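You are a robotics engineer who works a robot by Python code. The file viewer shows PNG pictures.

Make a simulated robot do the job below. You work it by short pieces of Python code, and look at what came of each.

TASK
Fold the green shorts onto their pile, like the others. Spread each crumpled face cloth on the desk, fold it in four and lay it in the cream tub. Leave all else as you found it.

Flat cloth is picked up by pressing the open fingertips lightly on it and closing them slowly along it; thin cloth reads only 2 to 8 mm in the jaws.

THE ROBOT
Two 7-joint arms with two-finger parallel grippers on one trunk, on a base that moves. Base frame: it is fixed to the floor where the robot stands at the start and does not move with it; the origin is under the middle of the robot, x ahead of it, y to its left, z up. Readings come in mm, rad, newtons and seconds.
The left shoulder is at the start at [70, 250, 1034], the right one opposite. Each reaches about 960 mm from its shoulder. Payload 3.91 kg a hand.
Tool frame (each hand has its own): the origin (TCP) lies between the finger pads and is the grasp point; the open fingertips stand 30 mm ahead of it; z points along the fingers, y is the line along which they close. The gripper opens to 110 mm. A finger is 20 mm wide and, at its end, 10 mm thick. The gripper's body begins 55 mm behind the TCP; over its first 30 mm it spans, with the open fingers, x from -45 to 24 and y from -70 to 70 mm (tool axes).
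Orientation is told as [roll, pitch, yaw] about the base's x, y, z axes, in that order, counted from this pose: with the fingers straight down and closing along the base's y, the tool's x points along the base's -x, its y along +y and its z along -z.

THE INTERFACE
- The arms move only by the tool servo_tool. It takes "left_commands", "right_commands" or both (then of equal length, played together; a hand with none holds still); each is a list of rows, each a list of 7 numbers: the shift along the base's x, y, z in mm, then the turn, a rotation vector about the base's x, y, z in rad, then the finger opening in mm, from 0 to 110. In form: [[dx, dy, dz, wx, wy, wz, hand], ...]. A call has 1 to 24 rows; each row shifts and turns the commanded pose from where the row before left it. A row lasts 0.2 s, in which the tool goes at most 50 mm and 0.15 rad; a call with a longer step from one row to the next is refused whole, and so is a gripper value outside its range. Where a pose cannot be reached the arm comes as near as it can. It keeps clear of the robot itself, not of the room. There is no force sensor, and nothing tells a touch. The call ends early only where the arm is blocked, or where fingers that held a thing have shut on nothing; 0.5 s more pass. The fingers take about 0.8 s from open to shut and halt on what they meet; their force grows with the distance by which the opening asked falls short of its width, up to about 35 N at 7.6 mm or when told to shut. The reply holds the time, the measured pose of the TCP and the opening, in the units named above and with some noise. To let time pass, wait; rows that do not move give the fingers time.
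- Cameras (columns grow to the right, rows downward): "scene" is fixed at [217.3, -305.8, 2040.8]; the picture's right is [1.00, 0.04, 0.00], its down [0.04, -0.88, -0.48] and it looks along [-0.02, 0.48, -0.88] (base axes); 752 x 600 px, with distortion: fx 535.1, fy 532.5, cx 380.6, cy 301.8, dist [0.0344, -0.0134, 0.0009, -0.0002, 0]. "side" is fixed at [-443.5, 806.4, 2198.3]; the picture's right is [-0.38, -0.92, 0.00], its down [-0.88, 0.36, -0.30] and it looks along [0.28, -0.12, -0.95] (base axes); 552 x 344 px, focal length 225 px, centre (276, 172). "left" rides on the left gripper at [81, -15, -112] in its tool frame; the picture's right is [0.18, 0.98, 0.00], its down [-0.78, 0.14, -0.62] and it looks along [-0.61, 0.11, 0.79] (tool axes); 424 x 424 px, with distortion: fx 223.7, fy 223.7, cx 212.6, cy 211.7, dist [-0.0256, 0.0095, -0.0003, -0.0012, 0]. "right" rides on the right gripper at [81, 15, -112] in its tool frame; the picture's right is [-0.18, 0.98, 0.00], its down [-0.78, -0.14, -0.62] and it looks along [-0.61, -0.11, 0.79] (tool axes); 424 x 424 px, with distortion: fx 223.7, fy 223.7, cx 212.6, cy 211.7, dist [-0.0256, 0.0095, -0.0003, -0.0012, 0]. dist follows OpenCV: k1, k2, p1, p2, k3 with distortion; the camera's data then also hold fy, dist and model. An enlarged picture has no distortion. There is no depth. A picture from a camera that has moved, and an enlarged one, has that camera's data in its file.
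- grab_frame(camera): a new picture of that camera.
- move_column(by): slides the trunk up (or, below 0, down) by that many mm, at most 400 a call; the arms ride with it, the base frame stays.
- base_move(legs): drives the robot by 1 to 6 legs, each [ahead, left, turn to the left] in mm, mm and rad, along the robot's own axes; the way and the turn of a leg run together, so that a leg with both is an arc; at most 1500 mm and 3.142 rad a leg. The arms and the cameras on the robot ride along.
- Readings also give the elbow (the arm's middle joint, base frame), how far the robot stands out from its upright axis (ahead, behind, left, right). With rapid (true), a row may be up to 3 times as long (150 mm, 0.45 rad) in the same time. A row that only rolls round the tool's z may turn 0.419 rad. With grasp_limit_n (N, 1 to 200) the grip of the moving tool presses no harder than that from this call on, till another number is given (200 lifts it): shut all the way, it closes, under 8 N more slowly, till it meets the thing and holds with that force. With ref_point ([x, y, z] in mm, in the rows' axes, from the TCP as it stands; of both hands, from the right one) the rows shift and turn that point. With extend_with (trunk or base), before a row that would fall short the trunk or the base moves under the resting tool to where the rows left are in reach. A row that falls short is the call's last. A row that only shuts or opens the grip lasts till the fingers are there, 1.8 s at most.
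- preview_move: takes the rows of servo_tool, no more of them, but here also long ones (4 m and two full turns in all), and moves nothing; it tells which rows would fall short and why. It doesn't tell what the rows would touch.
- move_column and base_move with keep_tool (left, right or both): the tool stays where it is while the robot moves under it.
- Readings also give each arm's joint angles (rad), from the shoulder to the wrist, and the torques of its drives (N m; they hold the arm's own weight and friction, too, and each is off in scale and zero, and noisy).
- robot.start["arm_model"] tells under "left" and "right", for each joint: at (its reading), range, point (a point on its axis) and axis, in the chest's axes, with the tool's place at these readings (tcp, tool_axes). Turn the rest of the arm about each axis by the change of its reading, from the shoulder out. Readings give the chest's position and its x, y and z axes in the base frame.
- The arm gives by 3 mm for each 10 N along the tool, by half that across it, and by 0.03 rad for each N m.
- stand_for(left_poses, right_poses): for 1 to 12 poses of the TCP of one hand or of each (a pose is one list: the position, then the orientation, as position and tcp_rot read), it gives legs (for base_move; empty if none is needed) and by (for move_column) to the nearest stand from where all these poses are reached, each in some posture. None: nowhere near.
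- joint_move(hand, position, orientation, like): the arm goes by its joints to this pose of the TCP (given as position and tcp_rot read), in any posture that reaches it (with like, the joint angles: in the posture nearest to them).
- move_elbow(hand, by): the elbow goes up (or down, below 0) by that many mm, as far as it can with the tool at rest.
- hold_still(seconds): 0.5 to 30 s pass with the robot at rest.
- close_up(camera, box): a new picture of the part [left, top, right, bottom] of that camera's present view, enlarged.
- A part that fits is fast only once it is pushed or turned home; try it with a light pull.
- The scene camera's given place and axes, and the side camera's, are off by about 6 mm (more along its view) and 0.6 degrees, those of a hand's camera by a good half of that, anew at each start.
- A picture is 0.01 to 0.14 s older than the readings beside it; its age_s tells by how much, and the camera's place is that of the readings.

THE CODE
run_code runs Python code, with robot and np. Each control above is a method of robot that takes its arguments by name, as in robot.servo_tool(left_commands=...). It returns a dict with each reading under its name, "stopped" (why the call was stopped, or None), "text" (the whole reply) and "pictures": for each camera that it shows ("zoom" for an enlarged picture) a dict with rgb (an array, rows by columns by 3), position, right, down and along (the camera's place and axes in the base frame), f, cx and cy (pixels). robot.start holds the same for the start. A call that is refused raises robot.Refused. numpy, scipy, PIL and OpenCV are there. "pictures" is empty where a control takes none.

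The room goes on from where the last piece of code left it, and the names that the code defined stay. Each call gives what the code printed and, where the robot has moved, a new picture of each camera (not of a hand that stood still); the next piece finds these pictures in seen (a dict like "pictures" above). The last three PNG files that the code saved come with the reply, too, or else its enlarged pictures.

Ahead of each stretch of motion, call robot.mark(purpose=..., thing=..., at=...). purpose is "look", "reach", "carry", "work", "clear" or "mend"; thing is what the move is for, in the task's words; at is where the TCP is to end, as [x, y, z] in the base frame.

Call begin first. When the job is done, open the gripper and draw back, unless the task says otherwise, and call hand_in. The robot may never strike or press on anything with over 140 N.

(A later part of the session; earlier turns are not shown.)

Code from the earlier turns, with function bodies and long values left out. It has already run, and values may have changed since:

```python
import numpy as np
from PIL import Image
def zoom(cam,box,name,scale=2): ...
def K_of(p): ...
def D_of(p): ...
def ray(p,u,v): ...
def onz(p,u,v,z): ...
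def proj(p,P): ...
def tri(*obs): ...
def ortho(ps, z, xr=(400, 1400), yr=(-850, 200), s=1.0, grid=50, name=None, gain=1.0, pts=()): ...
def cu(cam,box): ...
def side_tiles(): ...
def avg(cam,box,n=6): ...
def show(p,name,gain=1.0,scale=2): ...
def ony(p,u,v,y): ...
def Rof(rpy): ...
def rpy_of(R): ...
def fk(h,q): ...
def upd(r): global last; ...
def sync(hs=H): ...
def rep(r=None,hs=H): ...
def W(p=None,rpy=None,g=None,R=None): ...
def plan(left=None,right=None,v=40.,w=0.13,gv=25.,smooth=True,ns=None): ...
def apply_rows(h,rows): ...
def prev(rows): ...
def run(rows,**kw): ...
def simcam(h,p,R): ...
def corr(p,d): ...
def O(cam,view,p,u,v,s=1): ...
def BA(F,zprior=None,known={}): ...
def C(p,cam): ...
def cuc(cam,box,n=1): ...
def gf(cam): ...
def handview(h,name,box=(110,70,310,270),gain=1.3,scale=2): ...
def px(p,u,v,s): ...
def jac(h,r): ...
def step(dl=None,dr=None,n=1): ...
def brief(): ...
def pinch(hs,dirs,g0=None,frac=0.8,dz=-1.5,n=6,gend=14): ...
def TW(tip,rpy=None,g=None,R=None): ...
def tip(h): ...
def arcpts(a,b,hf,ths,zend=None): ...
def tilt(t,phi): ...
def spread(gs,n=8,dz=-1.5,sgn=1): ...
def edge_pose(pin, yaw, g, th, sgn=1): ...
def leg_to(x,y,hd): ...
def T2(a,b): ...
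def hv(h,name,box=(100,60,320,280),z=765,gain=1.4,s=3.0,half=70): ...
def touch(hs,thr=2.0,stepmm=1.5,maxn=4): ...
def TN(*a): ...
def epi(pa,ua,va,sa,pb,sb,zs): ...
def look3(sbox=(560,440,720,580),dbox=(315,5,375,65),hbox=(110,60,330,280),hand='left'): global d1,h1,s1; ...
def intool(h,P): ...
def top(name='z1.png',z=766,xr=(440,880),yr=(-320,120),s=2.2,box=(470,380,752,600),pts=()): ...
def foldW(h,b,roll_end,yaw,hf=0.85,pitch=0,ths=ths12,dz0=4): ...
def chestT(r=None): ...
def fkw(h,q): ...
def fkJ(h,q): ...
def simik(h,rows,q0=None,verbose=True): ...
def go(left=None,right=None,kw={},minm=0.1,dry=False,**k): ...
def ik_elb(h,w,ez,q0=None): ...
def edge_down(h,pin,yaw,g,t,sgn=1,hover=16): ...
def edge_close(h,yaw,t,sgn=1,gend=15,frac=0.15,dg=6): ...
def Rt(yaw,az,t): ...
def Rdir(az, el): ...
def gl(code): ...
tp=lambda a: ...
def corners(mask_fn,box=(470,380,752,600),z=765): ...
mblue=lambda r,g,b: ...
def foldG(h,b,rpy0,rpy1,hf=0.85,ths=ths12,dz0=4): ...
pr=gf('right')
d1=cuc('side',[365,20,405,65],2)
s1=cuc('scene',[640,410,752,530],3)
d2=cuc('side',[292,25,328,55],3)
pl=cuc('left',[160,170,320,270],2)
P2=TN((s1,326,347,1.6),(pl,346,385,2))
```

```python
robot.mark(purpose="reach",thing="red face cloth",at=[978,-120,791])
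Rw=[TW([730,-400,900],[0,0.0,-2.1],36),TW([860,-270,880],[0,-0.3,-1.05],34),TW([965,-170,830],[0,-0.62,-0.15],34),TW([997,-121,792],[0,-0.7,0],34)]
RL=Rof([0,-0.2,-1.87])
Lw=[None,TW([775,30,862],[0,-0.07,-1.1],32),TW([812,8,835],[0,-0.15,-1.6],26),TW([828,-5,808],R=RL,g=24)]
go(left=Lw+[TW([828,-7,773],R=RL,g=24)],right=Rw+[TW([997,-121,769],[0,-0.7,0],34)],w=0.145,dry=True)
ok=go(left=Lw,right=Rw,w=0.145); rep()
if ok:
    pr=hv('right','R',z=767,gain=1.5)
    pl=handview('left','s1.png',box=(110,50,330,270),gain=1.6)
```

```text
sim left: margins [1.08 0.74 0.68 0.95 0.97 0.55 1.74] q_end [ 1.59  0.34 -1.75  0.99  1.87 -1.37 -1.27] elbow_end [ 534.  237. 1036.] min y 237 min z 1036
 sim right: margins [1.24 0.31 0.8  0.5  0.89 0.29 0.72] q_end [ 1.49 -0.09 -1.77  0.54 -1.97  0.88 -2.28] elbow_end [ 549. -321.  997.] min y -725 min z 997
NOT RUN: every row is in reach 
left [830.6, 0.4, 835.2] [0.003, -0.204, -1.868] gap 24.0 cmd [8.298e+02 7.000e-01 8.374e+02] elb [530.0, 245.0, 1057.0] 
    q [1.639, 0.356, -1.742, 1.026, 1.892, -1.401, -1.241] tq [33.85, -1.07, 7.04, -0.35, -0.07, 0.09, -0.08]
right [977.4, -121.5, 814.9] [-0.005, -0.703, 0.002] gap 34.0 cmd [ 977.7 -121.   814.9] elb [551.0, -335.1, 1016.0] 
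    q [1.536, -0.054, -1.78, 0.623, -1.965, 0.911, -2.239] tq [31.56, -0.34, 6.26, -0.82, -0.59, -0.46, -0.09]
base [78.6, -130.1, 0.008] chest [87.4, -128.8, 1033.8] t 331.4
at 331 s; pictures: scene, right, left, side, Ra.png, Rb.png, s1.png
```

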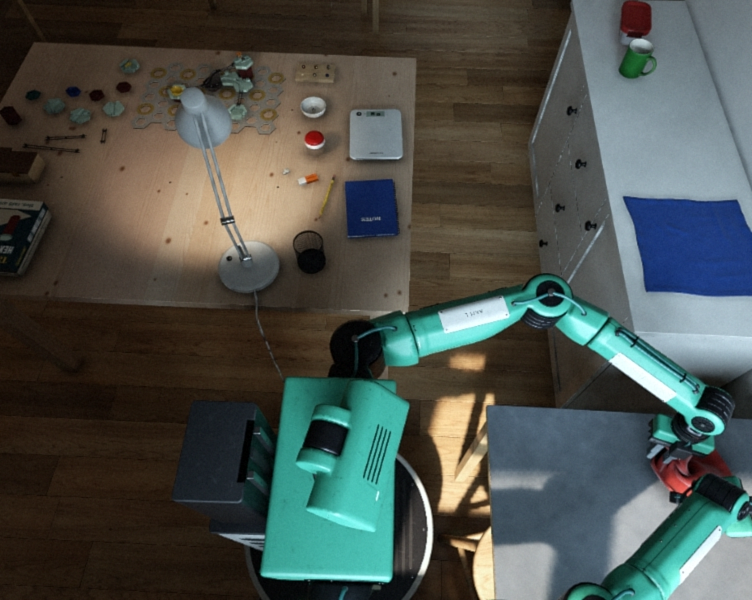

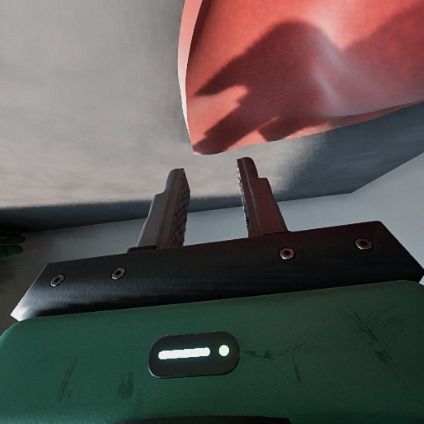

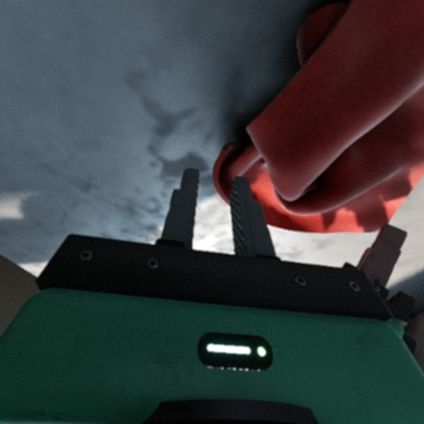

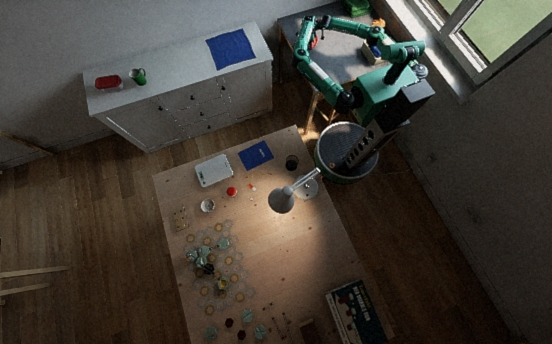

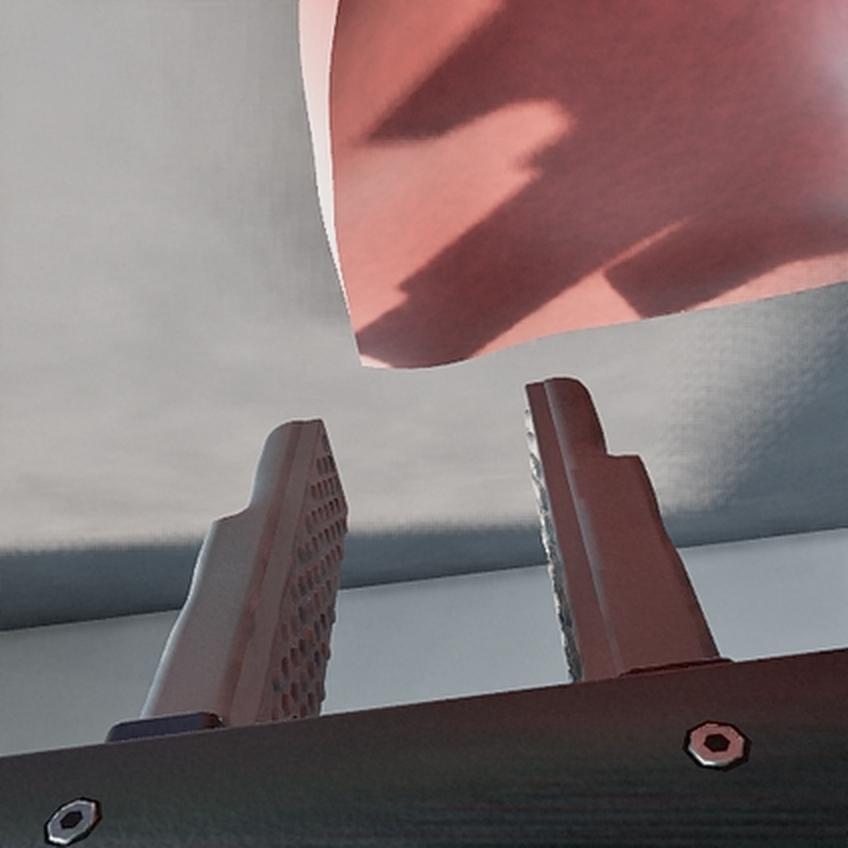

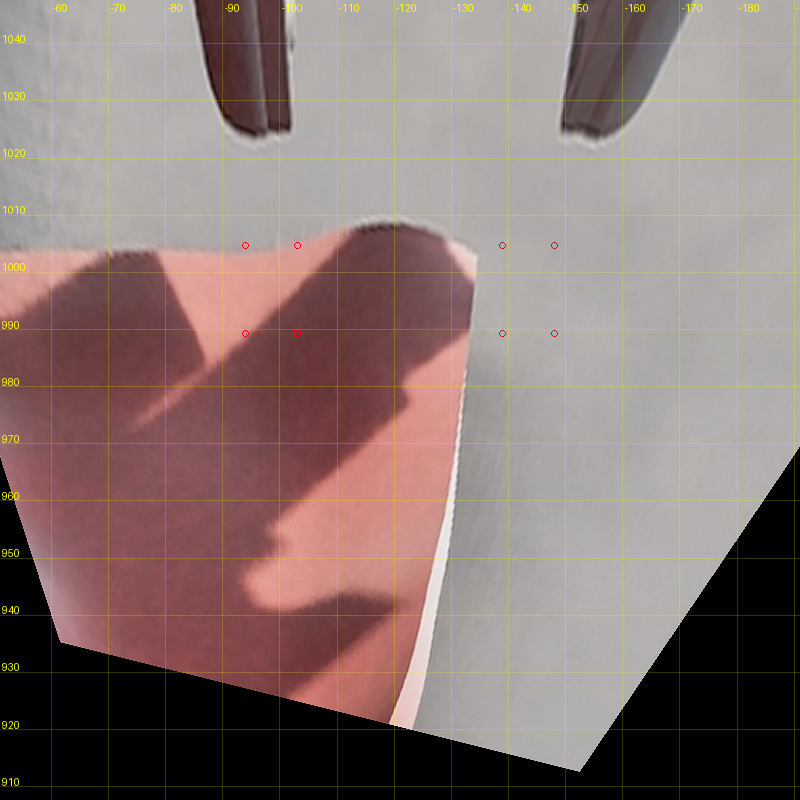

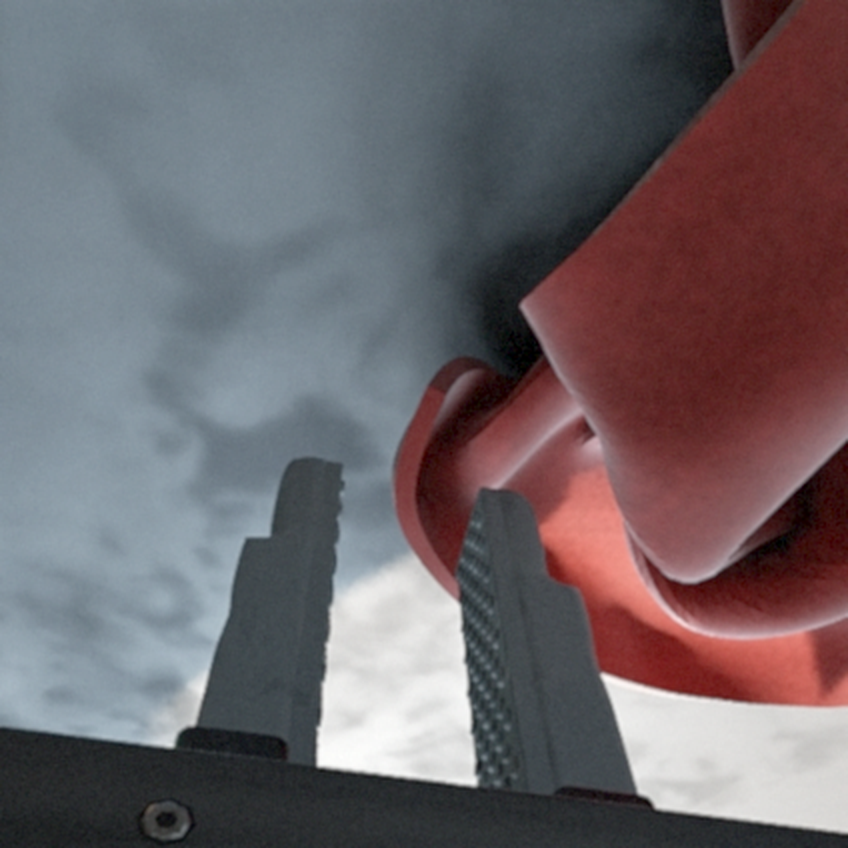

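```python
pl2=cuc('left',[110,50,330,270])
print(TN((s1,326,347,1.6),(pl,432,388,2)), proj(pl,[[832.5,9.5,787.4],[825,-18,790]])*2)
ok=go(left=[TW([826.5,-7,790],R=RL,g=20),TW([826.5,-7,775],R=RL,g=20)],right=[TW([995,-118.5,777],[0,-0.7,0],34),TW([995,-118.5,769],[0,-0.7,0],34)],v=[18,9]); brief()
if ok:
    touch(['right'],thr=1.8)
    handview('right','s2.png',box=(110,50,330,270),gain=1.5)
    handview('left','s1.png',box=(110,50,330,270),gain=1.8)
```

```text
(array([834.9,   9.7, 782.8]), [1.3, 1.3]) [[413.12496872 399.48587782]
 [391.41583497 516.38104809]]
left [828.1, -2.3, 802.8] dz -1.6 gap 20.0 tq [33.59, -0.34, 7.47, 0.0] | right [975.8, -118.1, 792.5] dz 0.6 gap 34.0 tq [30.93, -0.1, 5.72, -0.54]
left [827.9, -2.3, 803.0] dz -1.4 gap 20.0 tq [33.17, -1.37, 6.94, -0.49] | right [975.8, -118.1, 791.5] dz 2.6 gap 34.0 tq [26.88, -0.69, 5.01, -0.64]
at 334 s; pictures: scene, right, left, side, s2.png, s1.png
```

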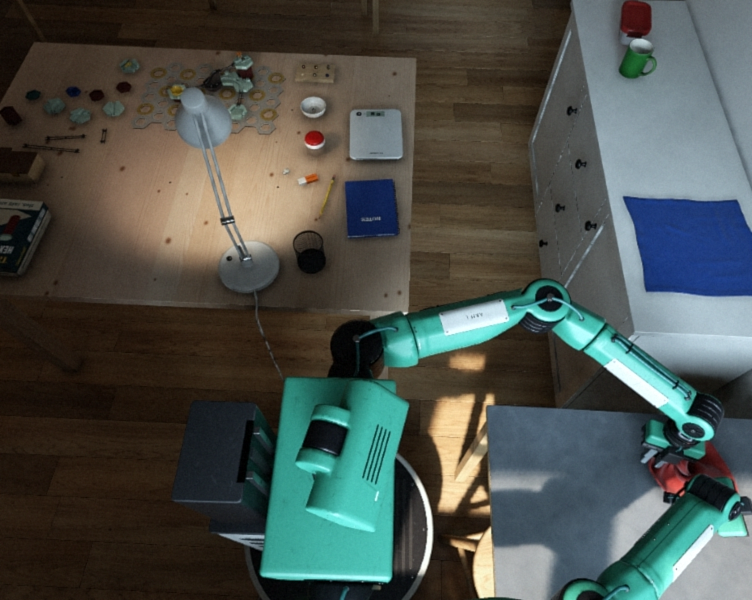

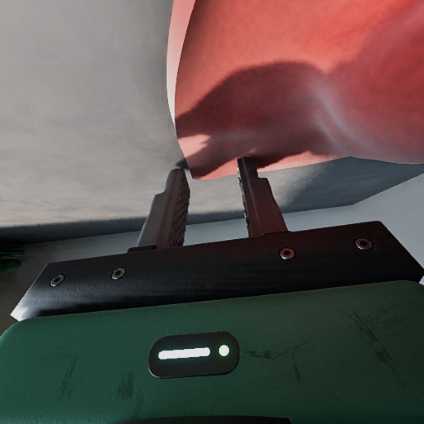

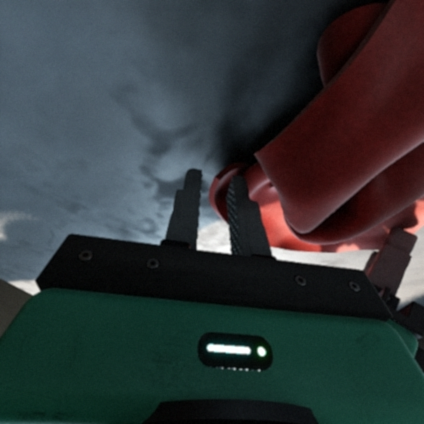

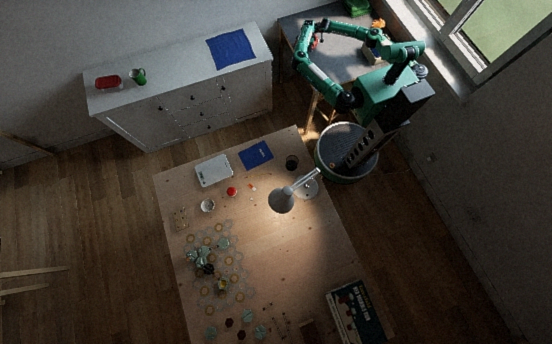

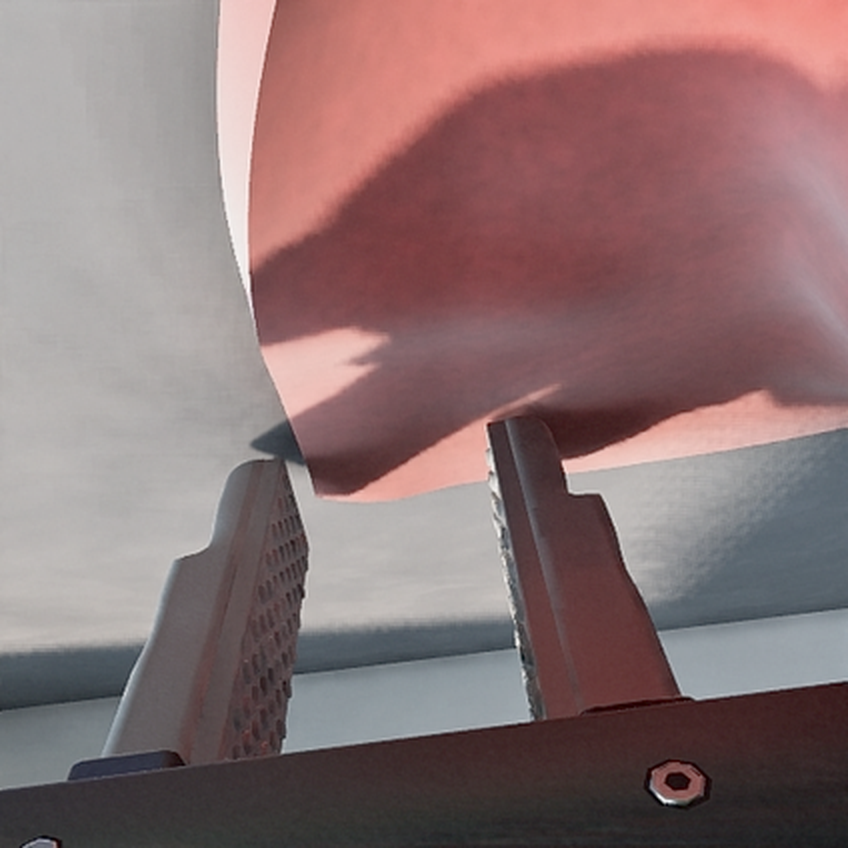

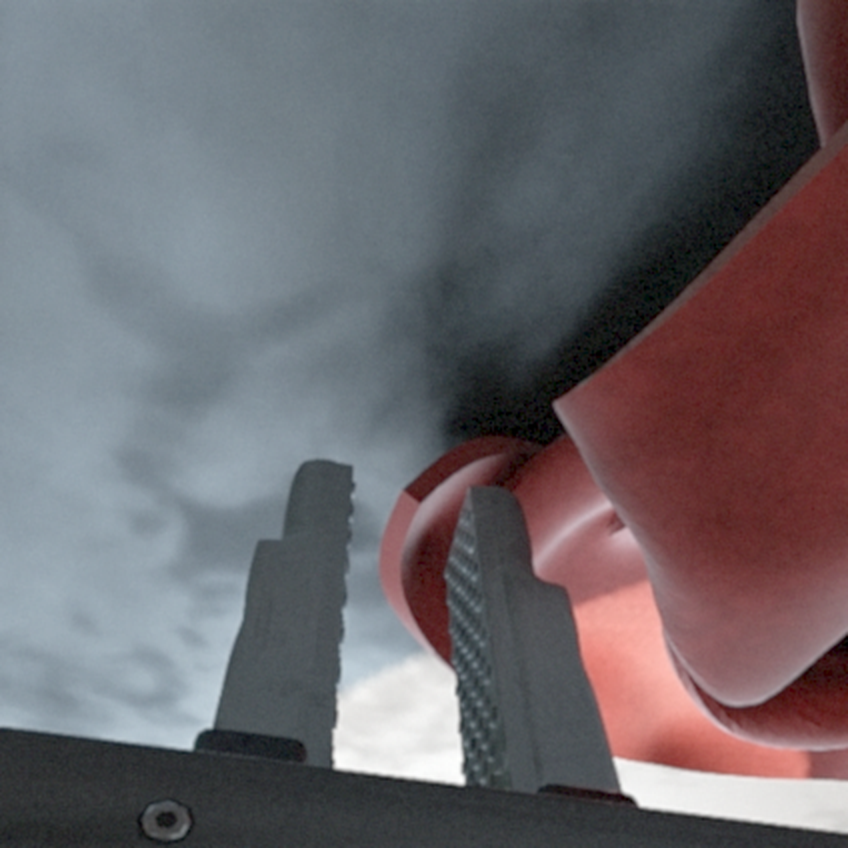

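```python
g0=34; n=4; gend=13
Rr_=[[0,0.6*(g0-gend)/n/2,0,0,0,0,gi] for gi in np.linspace(g0,gend,n+1)[1:]]+[[0,0,0,0,0,0,0]]
Lr_=[[0.5,0,-1,0,0,0,20],[0.5,0,-1,0,0,0,20],[0.5,0,0,0,0,0,16],[0.5,0,0,0,0,0,13],[0,0,0,0,0,0,0]]
run({'left':np.array(Lr_,float),'right':np.array(Rr_,float)}); brief()
handview('right','s2.png',box=(110,50,330,270),gain=1.5)
handview('left','s1.png',box=(110,50,330,270),gain=1.8)
print(tip('left'),tip('right'))
```

```text
left [830.5, -1.9, 801.8] dz -0.6 gap 3.4 tq [33.77, -0.6, 6.94, 0.12] | right [975.9, -113.0, 791.3] dz 2.4 gap 4.6 tq [27.6, -0.47, 4.91, -0.54]
[828.5  -7.  773. ] [ 995.  -112.2  766. ]
at 341 s; pictures: scene, right, left, side, s2.png, s1.png
```

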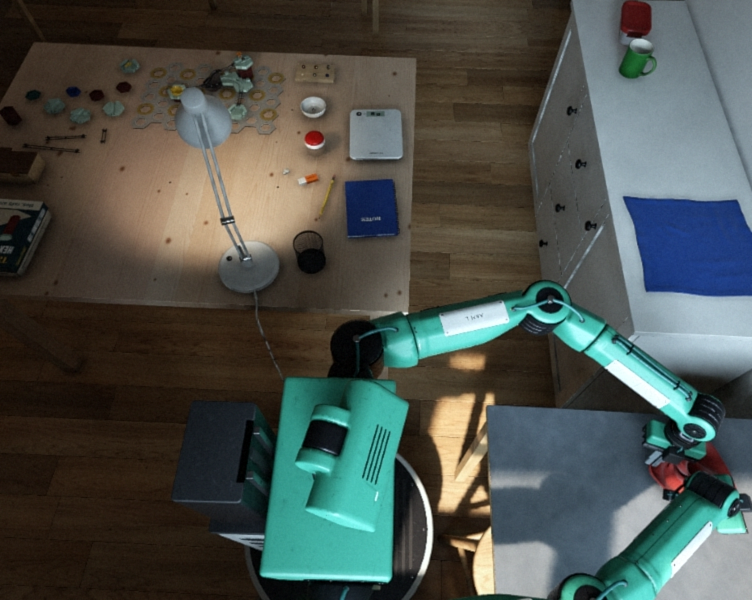

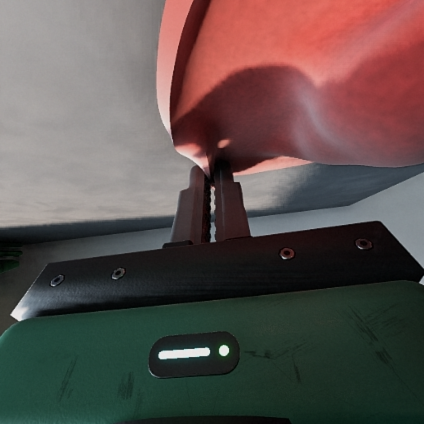

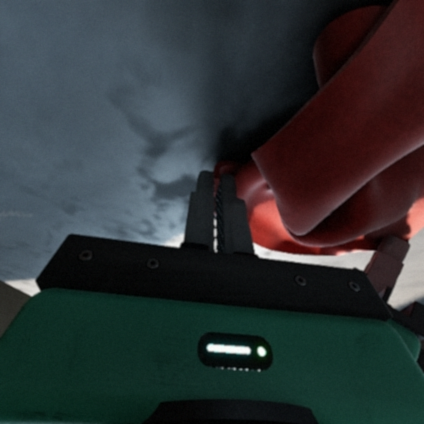

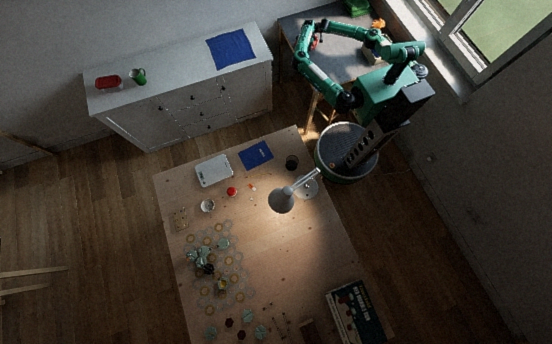

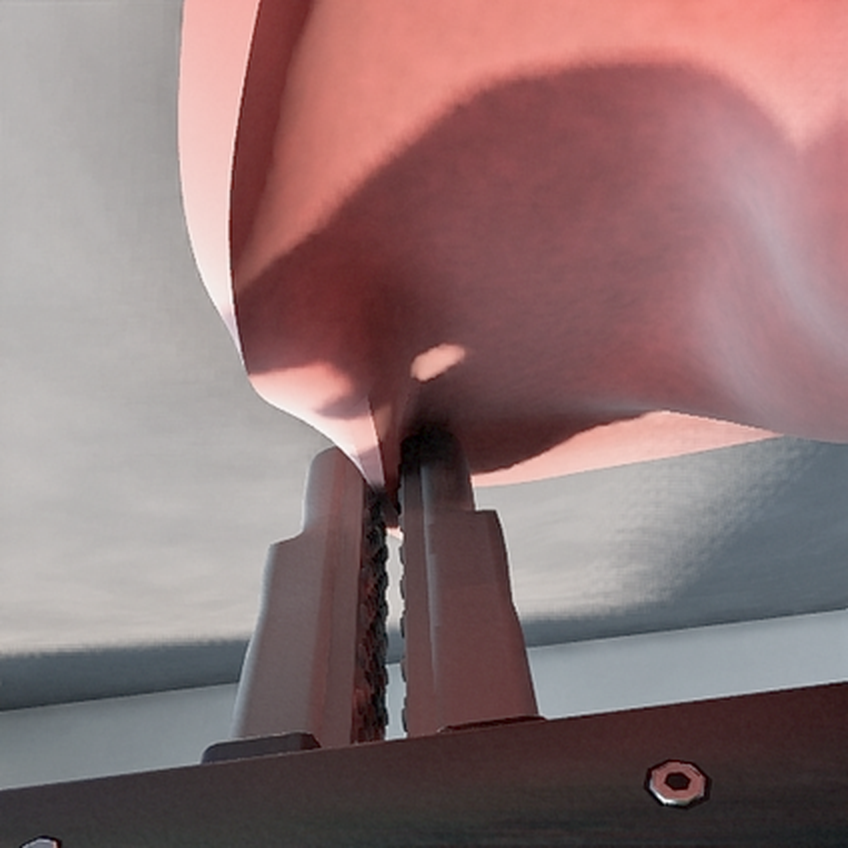

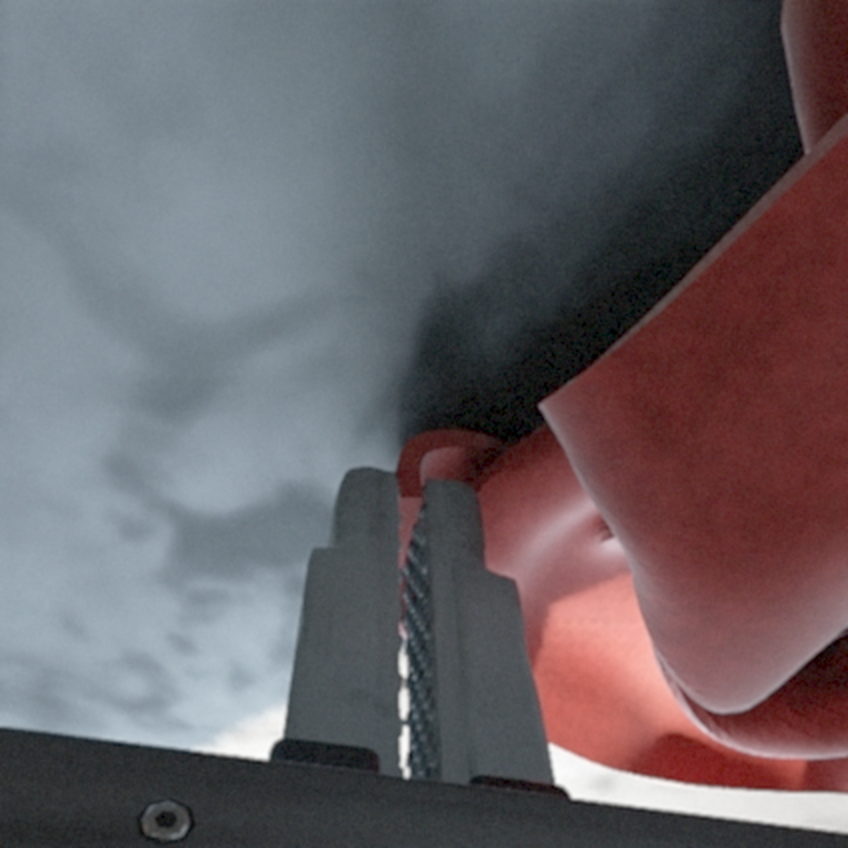

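```python
robot.mark(purpose="work",thing="red face cloth",at=[785,-222,1075])
Lw=[TW([826,-3,800],[0.02,-0.2,-1.87]),TW([815,8,870],[0.08,-0.2,-1.9]),TW([800,2,965],[0.16,-0.2,-1.8]),TW([795,-8,1050],[0.25,-0.2,-1.6])]
Rw=[TW([992,-116,795],[0,-0.7,-0.05]),TW([962,-148,870],[0.12,-0.6,-0.45]),TW([878,-202,965],[0.25,-0.42,-1.0]),TW([795,-230,1050],[0.3,-0.25,-1.55])]
print([round(float(np.linalg.norm(tp(a)-tp(b)))) for a,b in zip(Lw,Rw)])
ok=go(left=Lw,right=Rw,v=[15,30,35,35]); rep()
if ok:
    d1=cuc('side',[295,0,375,60]); show(d1,'s2.png',2.0,2)
    s1=cuc('scene',[580,380,752,600]); show(s1,'s3.png',1.6,1.5)
```

```text
[201, 214, 218, 222]
left [787.6, -2.8, 1077.3] [0.25, -0.197, -1.599] gap 3.2 cmd [ 787.7   -2.  1078.5] elb [479.9, 291.0, 1184.0] 
    q [2.002, 0.482, -1.672, 1.316, 1.862, -1.447, -0.737] tq [29.78, -2.51, 8.18, -2.16, -0.17, 0.3, -0.07]
right [786.0, -224.2, 1078.3] [0.293, -0.247, -1.55] gap 4.2 cmd [ 786.  -223.1 1077.8] elb [516.0, -476.2, 1173.1] 
    q [1.937, 0.3, -1.56, 1.269, -1.662, 1.805, -0.707] tq [27.12, -0.07, 9.18, -2.23, -0.5, 0.07, -0.05]
base [78.6, -130.1, 0.008] chest [86.6, -129.2, 1033.8] t 344.0
at 345 s; pictures: scene, right, left, side, s2.png, s3.png
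```

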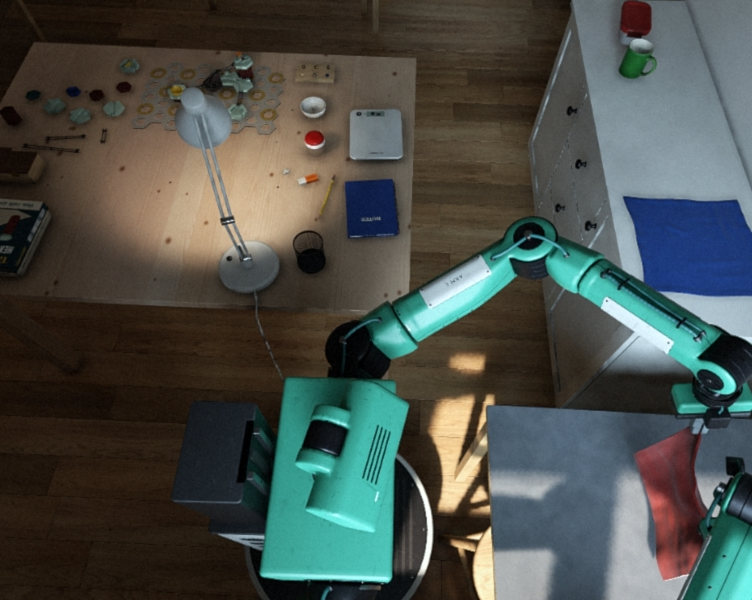

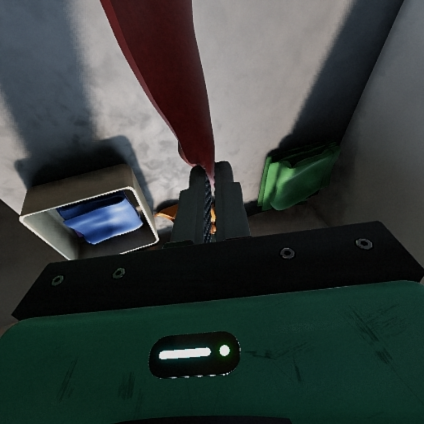

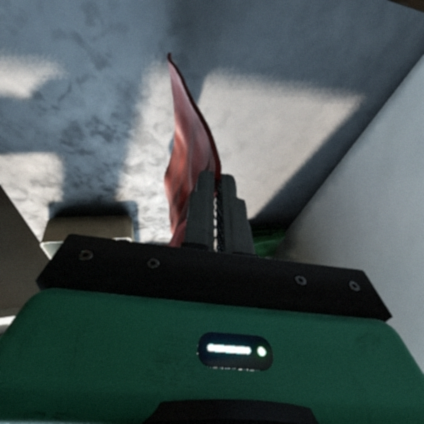

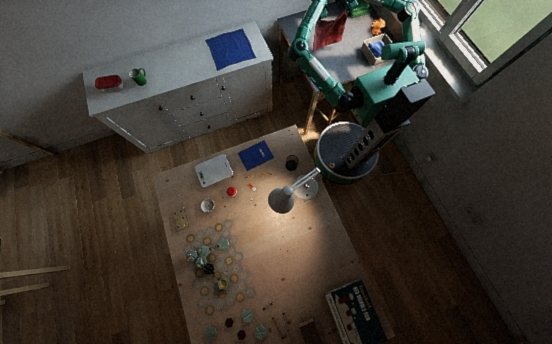

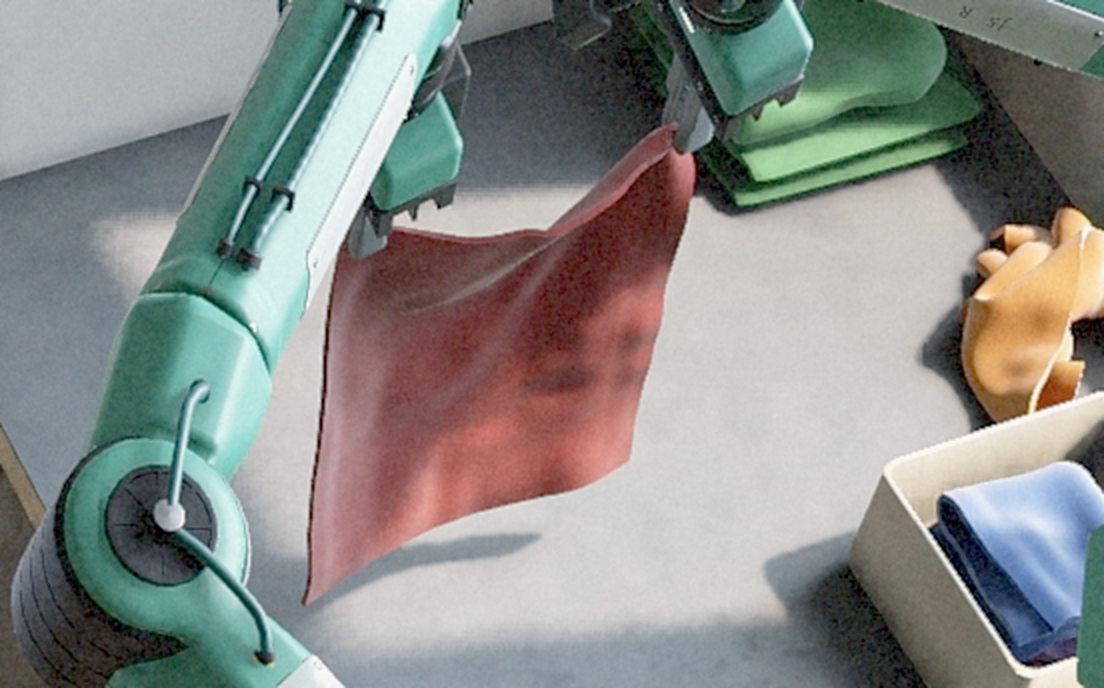

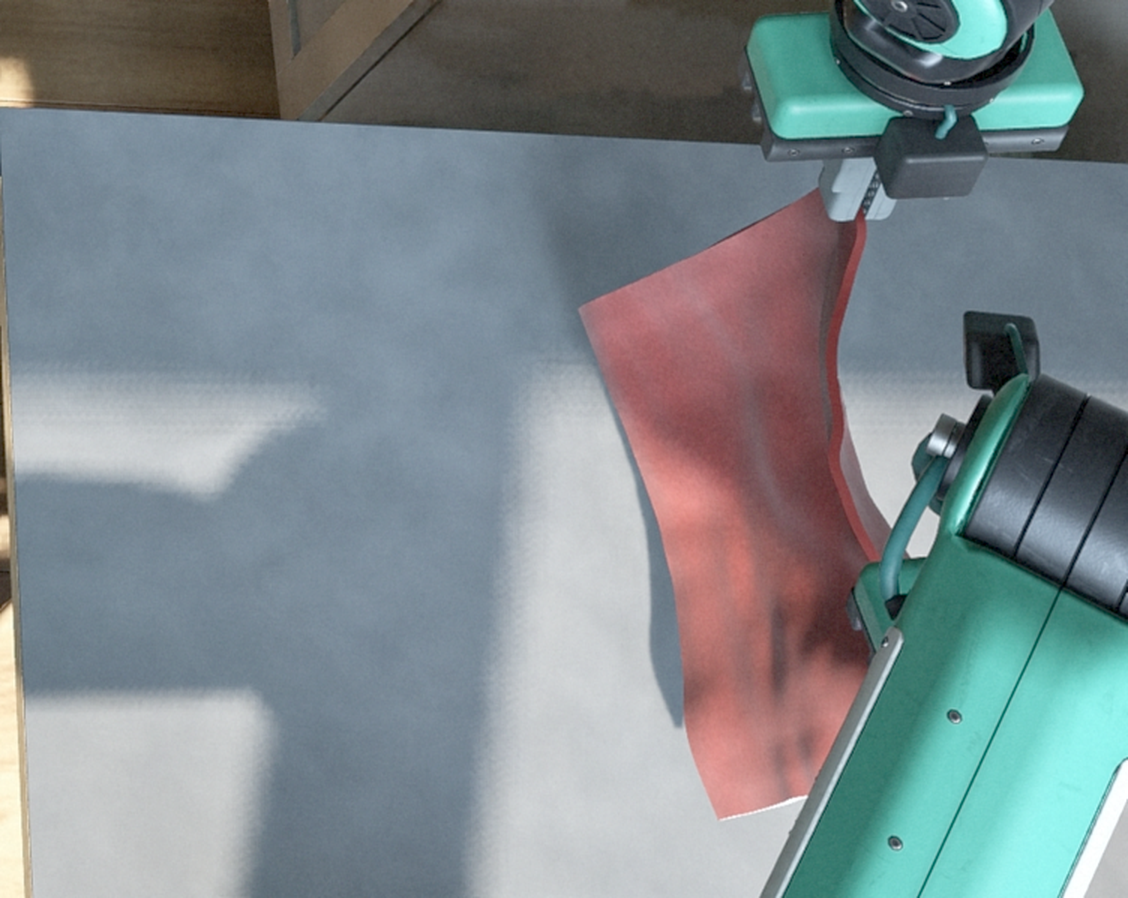

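```python
robot.mark(purpose="work",thing="red face cloth",at=[540,-233,802])
pts=[(828,1016),(790,1002),(745,972),(625,845),(550,773)]
Lw=[TW([x,-5,z],[r,-0.15,-1.58]) for (x,z),r in zip(pts,(0.3,0.3,0.33,0.38,0.4))]
Rw=[TW([x,-236,z+1],[r,-0.25,-1.56]) for (x,z),r in zip(pts,(0.33,0.33,0.35,0.38,0.4))]
ok=go(left=Lw,right=Rw,v=[20,22,28,35,25]); rep()
if ok:
    top('s1.png')
    d1=cuc('side',[310,10,385,80]); show(d1,'s2.png',1.6,2)
```

```text
left [537.9, -1.2, 798.8] [0.4, -0.15, -1.58] gap 3.2 cmd [ 5.384e+02 -8.000e-01  8.003e+02] elb [453.0, 378.0, 1085.9] 
    q [1.751, 0.737, -1.986, 2.361, 1.011, -1.169, 0.213] tq [21.63, -1.52, 6.6, 2.04, -0.39, 0.16, -0.1]
right [537.2, -229.6, 801.4] [0.398, -0.249, -1.564] gap 4.2 cmd [ 538.2 -229.3  800.8] elb [517.1, -546.1, 1043.2] 
    q [1.595, 0.487, -1.803, 2.257, -2.04, 1.707, 0.166] tq [21.25, 0.61, 9.18, 1.53, -0.48, 0.28, -0.07]
base [78.7, -130.1, 0.008] chest [85.8, -129.1, 1038.0] t 350.6
at 351 s; pictures: scene, right, left, side, s1.png, s2.png
```

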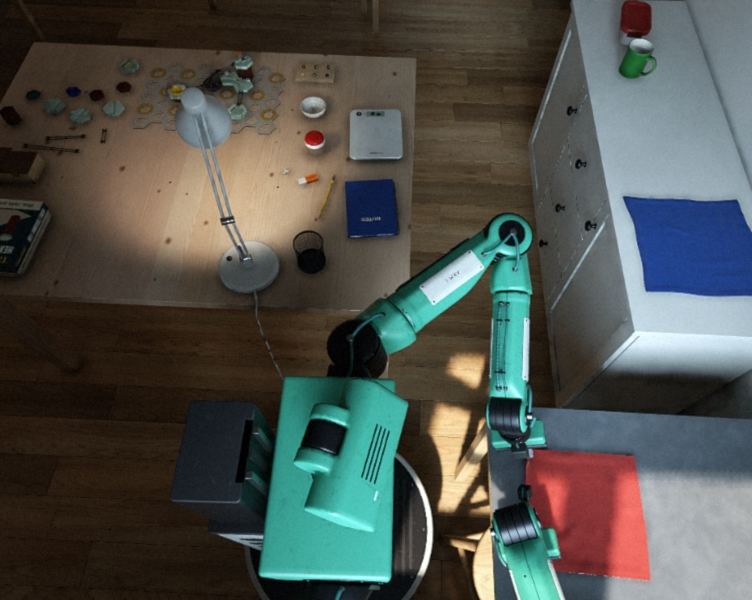

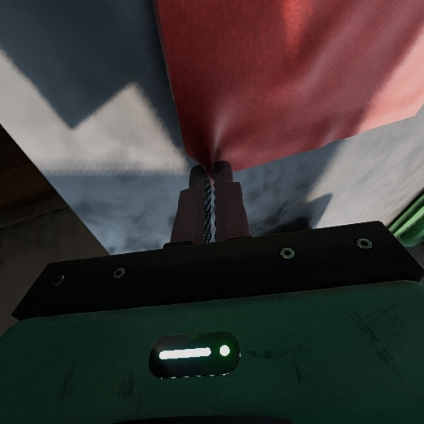

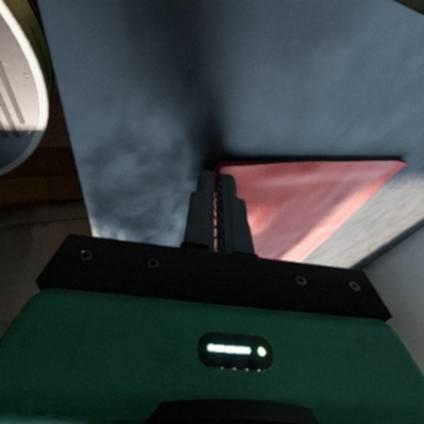

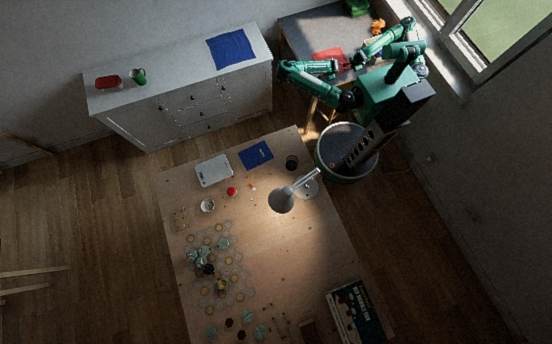

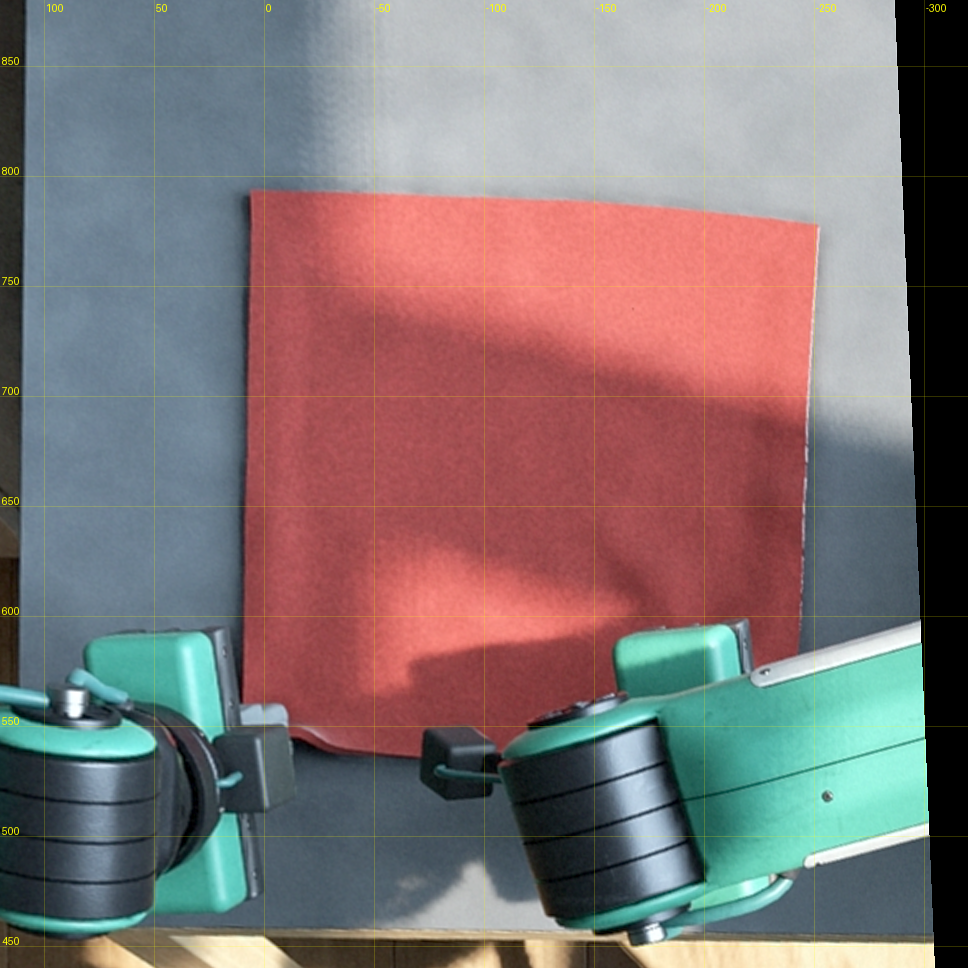

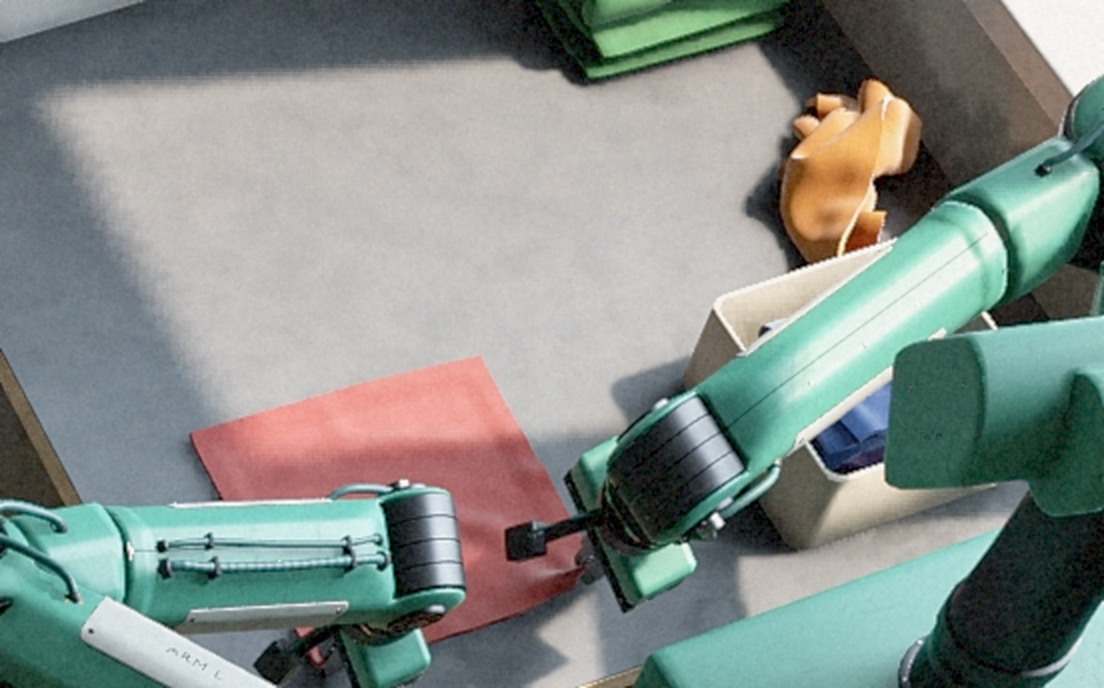

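```python
robot.mark(purpose="clear",thing="red face cloth",at=[535,-230,830])
Lw=[TW([546,-5,774],[0.25,-0.12,-1.58],30),TW([546,-5,798],[0.1,-0.05,-1.6],32),TW([552,-7,798],[0,0,-1.6],32)]
Rw=[TW([544,-236,775],[0.25,-0.2,-1.56],30),TW([538,-234,798],[0.1,-0.08,-1.6],32),TW([534,-230,798],[0,0,-1.62],32)]
ok=go(left=Lw,right=Rw,v=[15,20,20],gv=16)
robot.hold_still(seconds=1.0)
brief()
p=top('s1.png')
hv('left','L',gain=1.6); hv('right','R',gain=1.8)
import shutil; shutil.copy('Lb.png','s2.png'); Image.open('s1.png').save('s1.png'); Image.open('Lb.png').save('s2.png'); Image.open('Rb.png').save('s3.png')
```

```text
left [551.7, -7.6, 826.8] dz -1.2 gap 31.2 tq [23.69, -2.07, 6.87, 0.54] | right [533.6, -230.6, 828.3] dz 0.3 gap 31.4 tq [20.72, 0.49, 9.62, 1.29]
at 354 s; pictures: scene, right, left, side, s1.png, s2.png, s3.png
```

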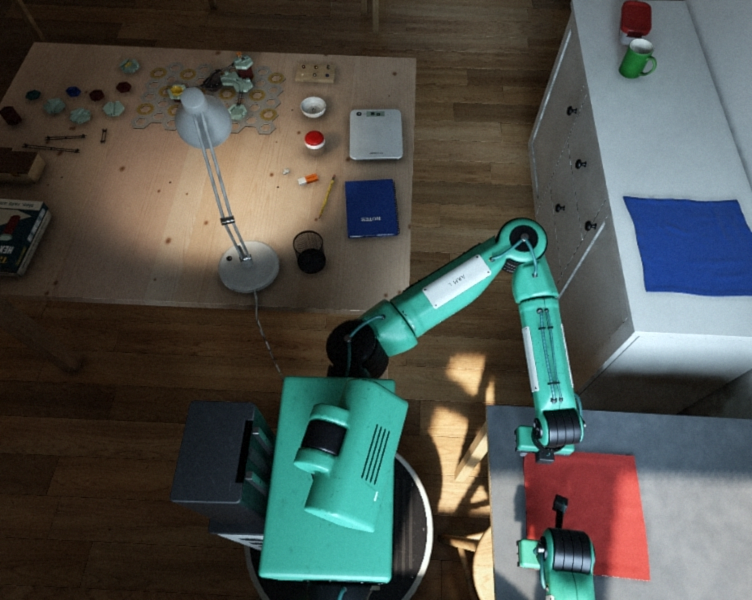

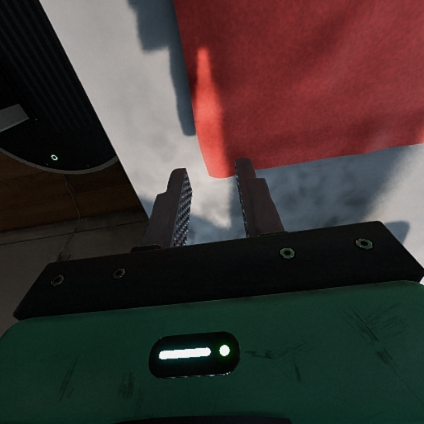

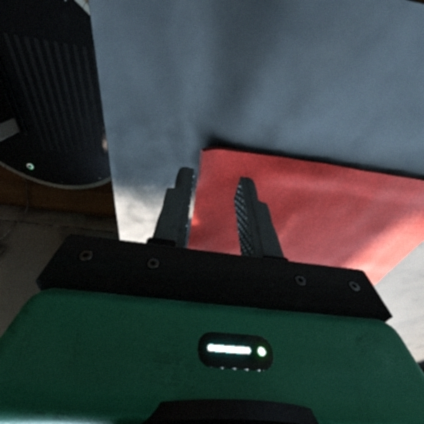

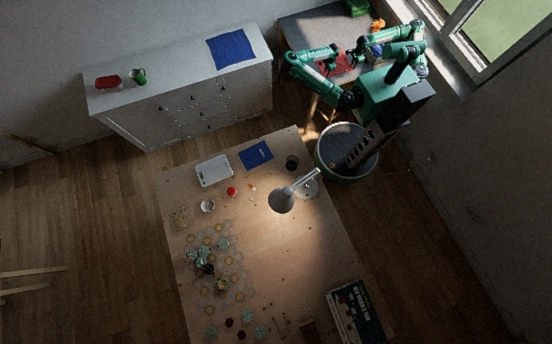

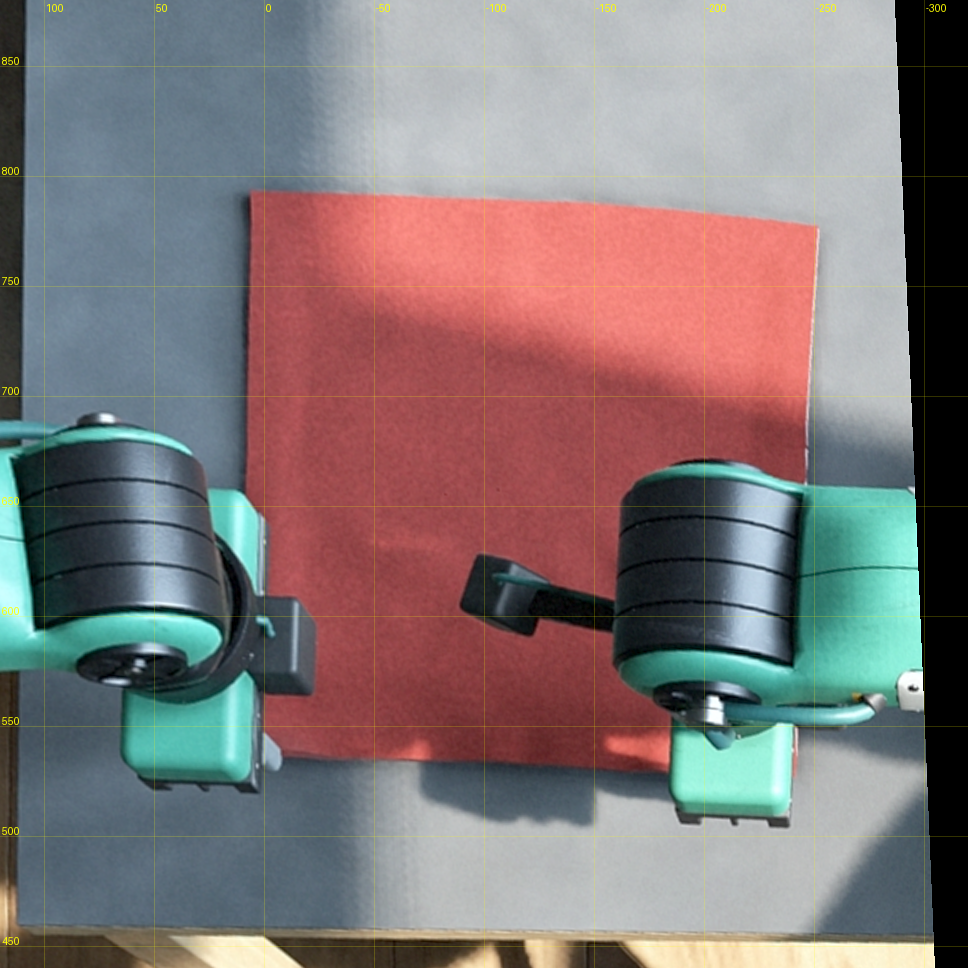

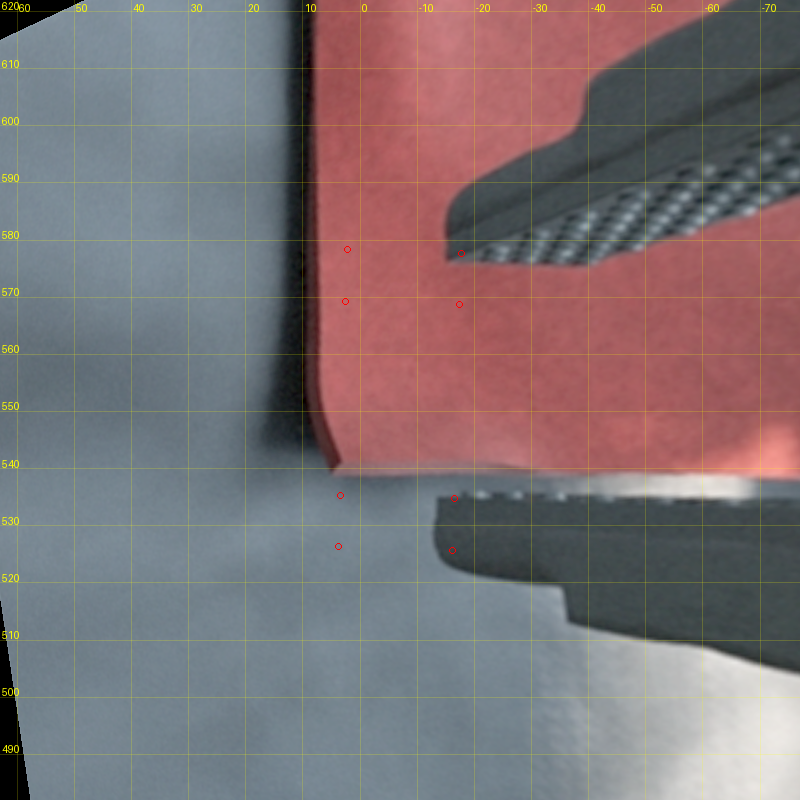

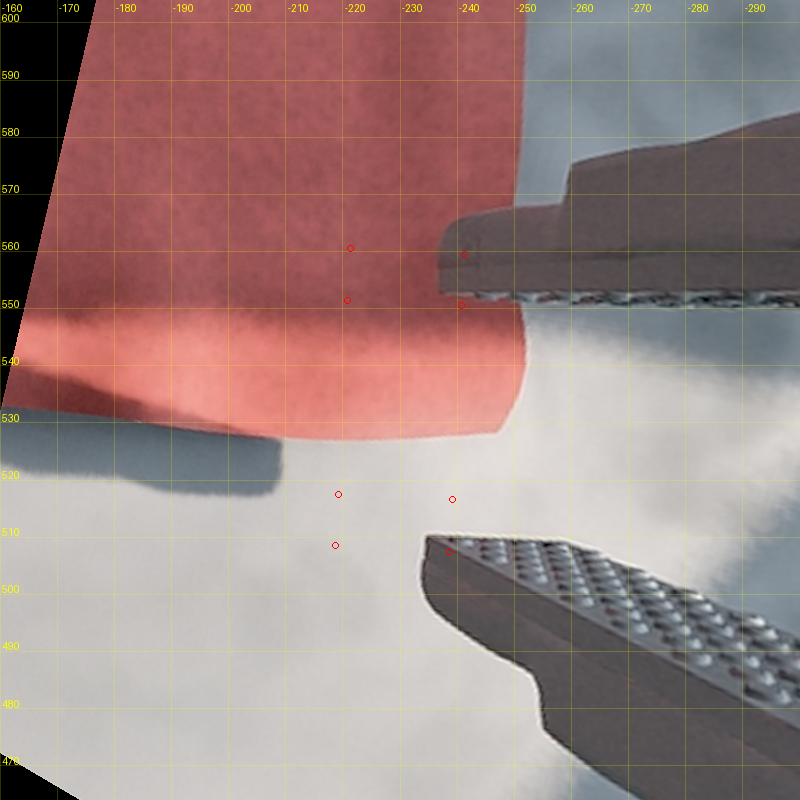

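```python
robot.mark(purpose="reach",thing="red face cloth",at=[541,-231,794])
ok=go(left=[TW([553,-9,774],[0,0,-1.6],32),TW([553,-9,762],[0,0,-1.6],32)],right=[TW([541,-231,774],[0,0,-1.6],32),TW([541,-231,763.5],[0,0,-1.6],32)],v=[25,10])
brief()
if ok:
    touch(['left','right'],thr=1.5)
    pinch(['left','right'],[[1,-0.03],[1,-0.03]],dz=0,n=4,gend=13,frac=0.6); brief()
    handview('left','s1.png',gain=1.7); handview('right','s2.png',gain=1.8)
    mred=lambda r,g,b:(r>1.35*g+8)&(r>b*1.25)
    print(corners(mred))
```

```text
left [552.7, -9.3, 792.9] dz 0.9 gap 31.2 tq [20.06, -2.04, 5.48, 0.38] | right [540.4, -230.9, 796.5] dz 3.0 gap 31.4 tq [19.12, -0.26, 7.8, 1.52]
left [552.8, -9.3, 792.7] dz 2.2 gap 31.2 tq [19.16, -2.6, 4.63, 0.18] | right [540.3, -230.9, 796.5] dz 3.0 gap 31.4 tq [19.0, -0.02, 7.81, 1.43]
left [559.1, -10.0, 792.9] dz 2.4 gap 4.2 tq [20.02, -1.66, 5.06, 0.57] | right [545.5, -230.5, 796.5] dz 3.0 gap 4.0 tq [18.79, -0.02, 7.32, 1.73]
{'NL': array([550.7, -19. ]), 'NR': array([ 531.3, -187.7]), 'FL': array([787. ,   5.3]), 'FR': array([ 769.3, -251.3])}
at 357 s; pictures: scene, right, left, side, s1.png, s2.png
```

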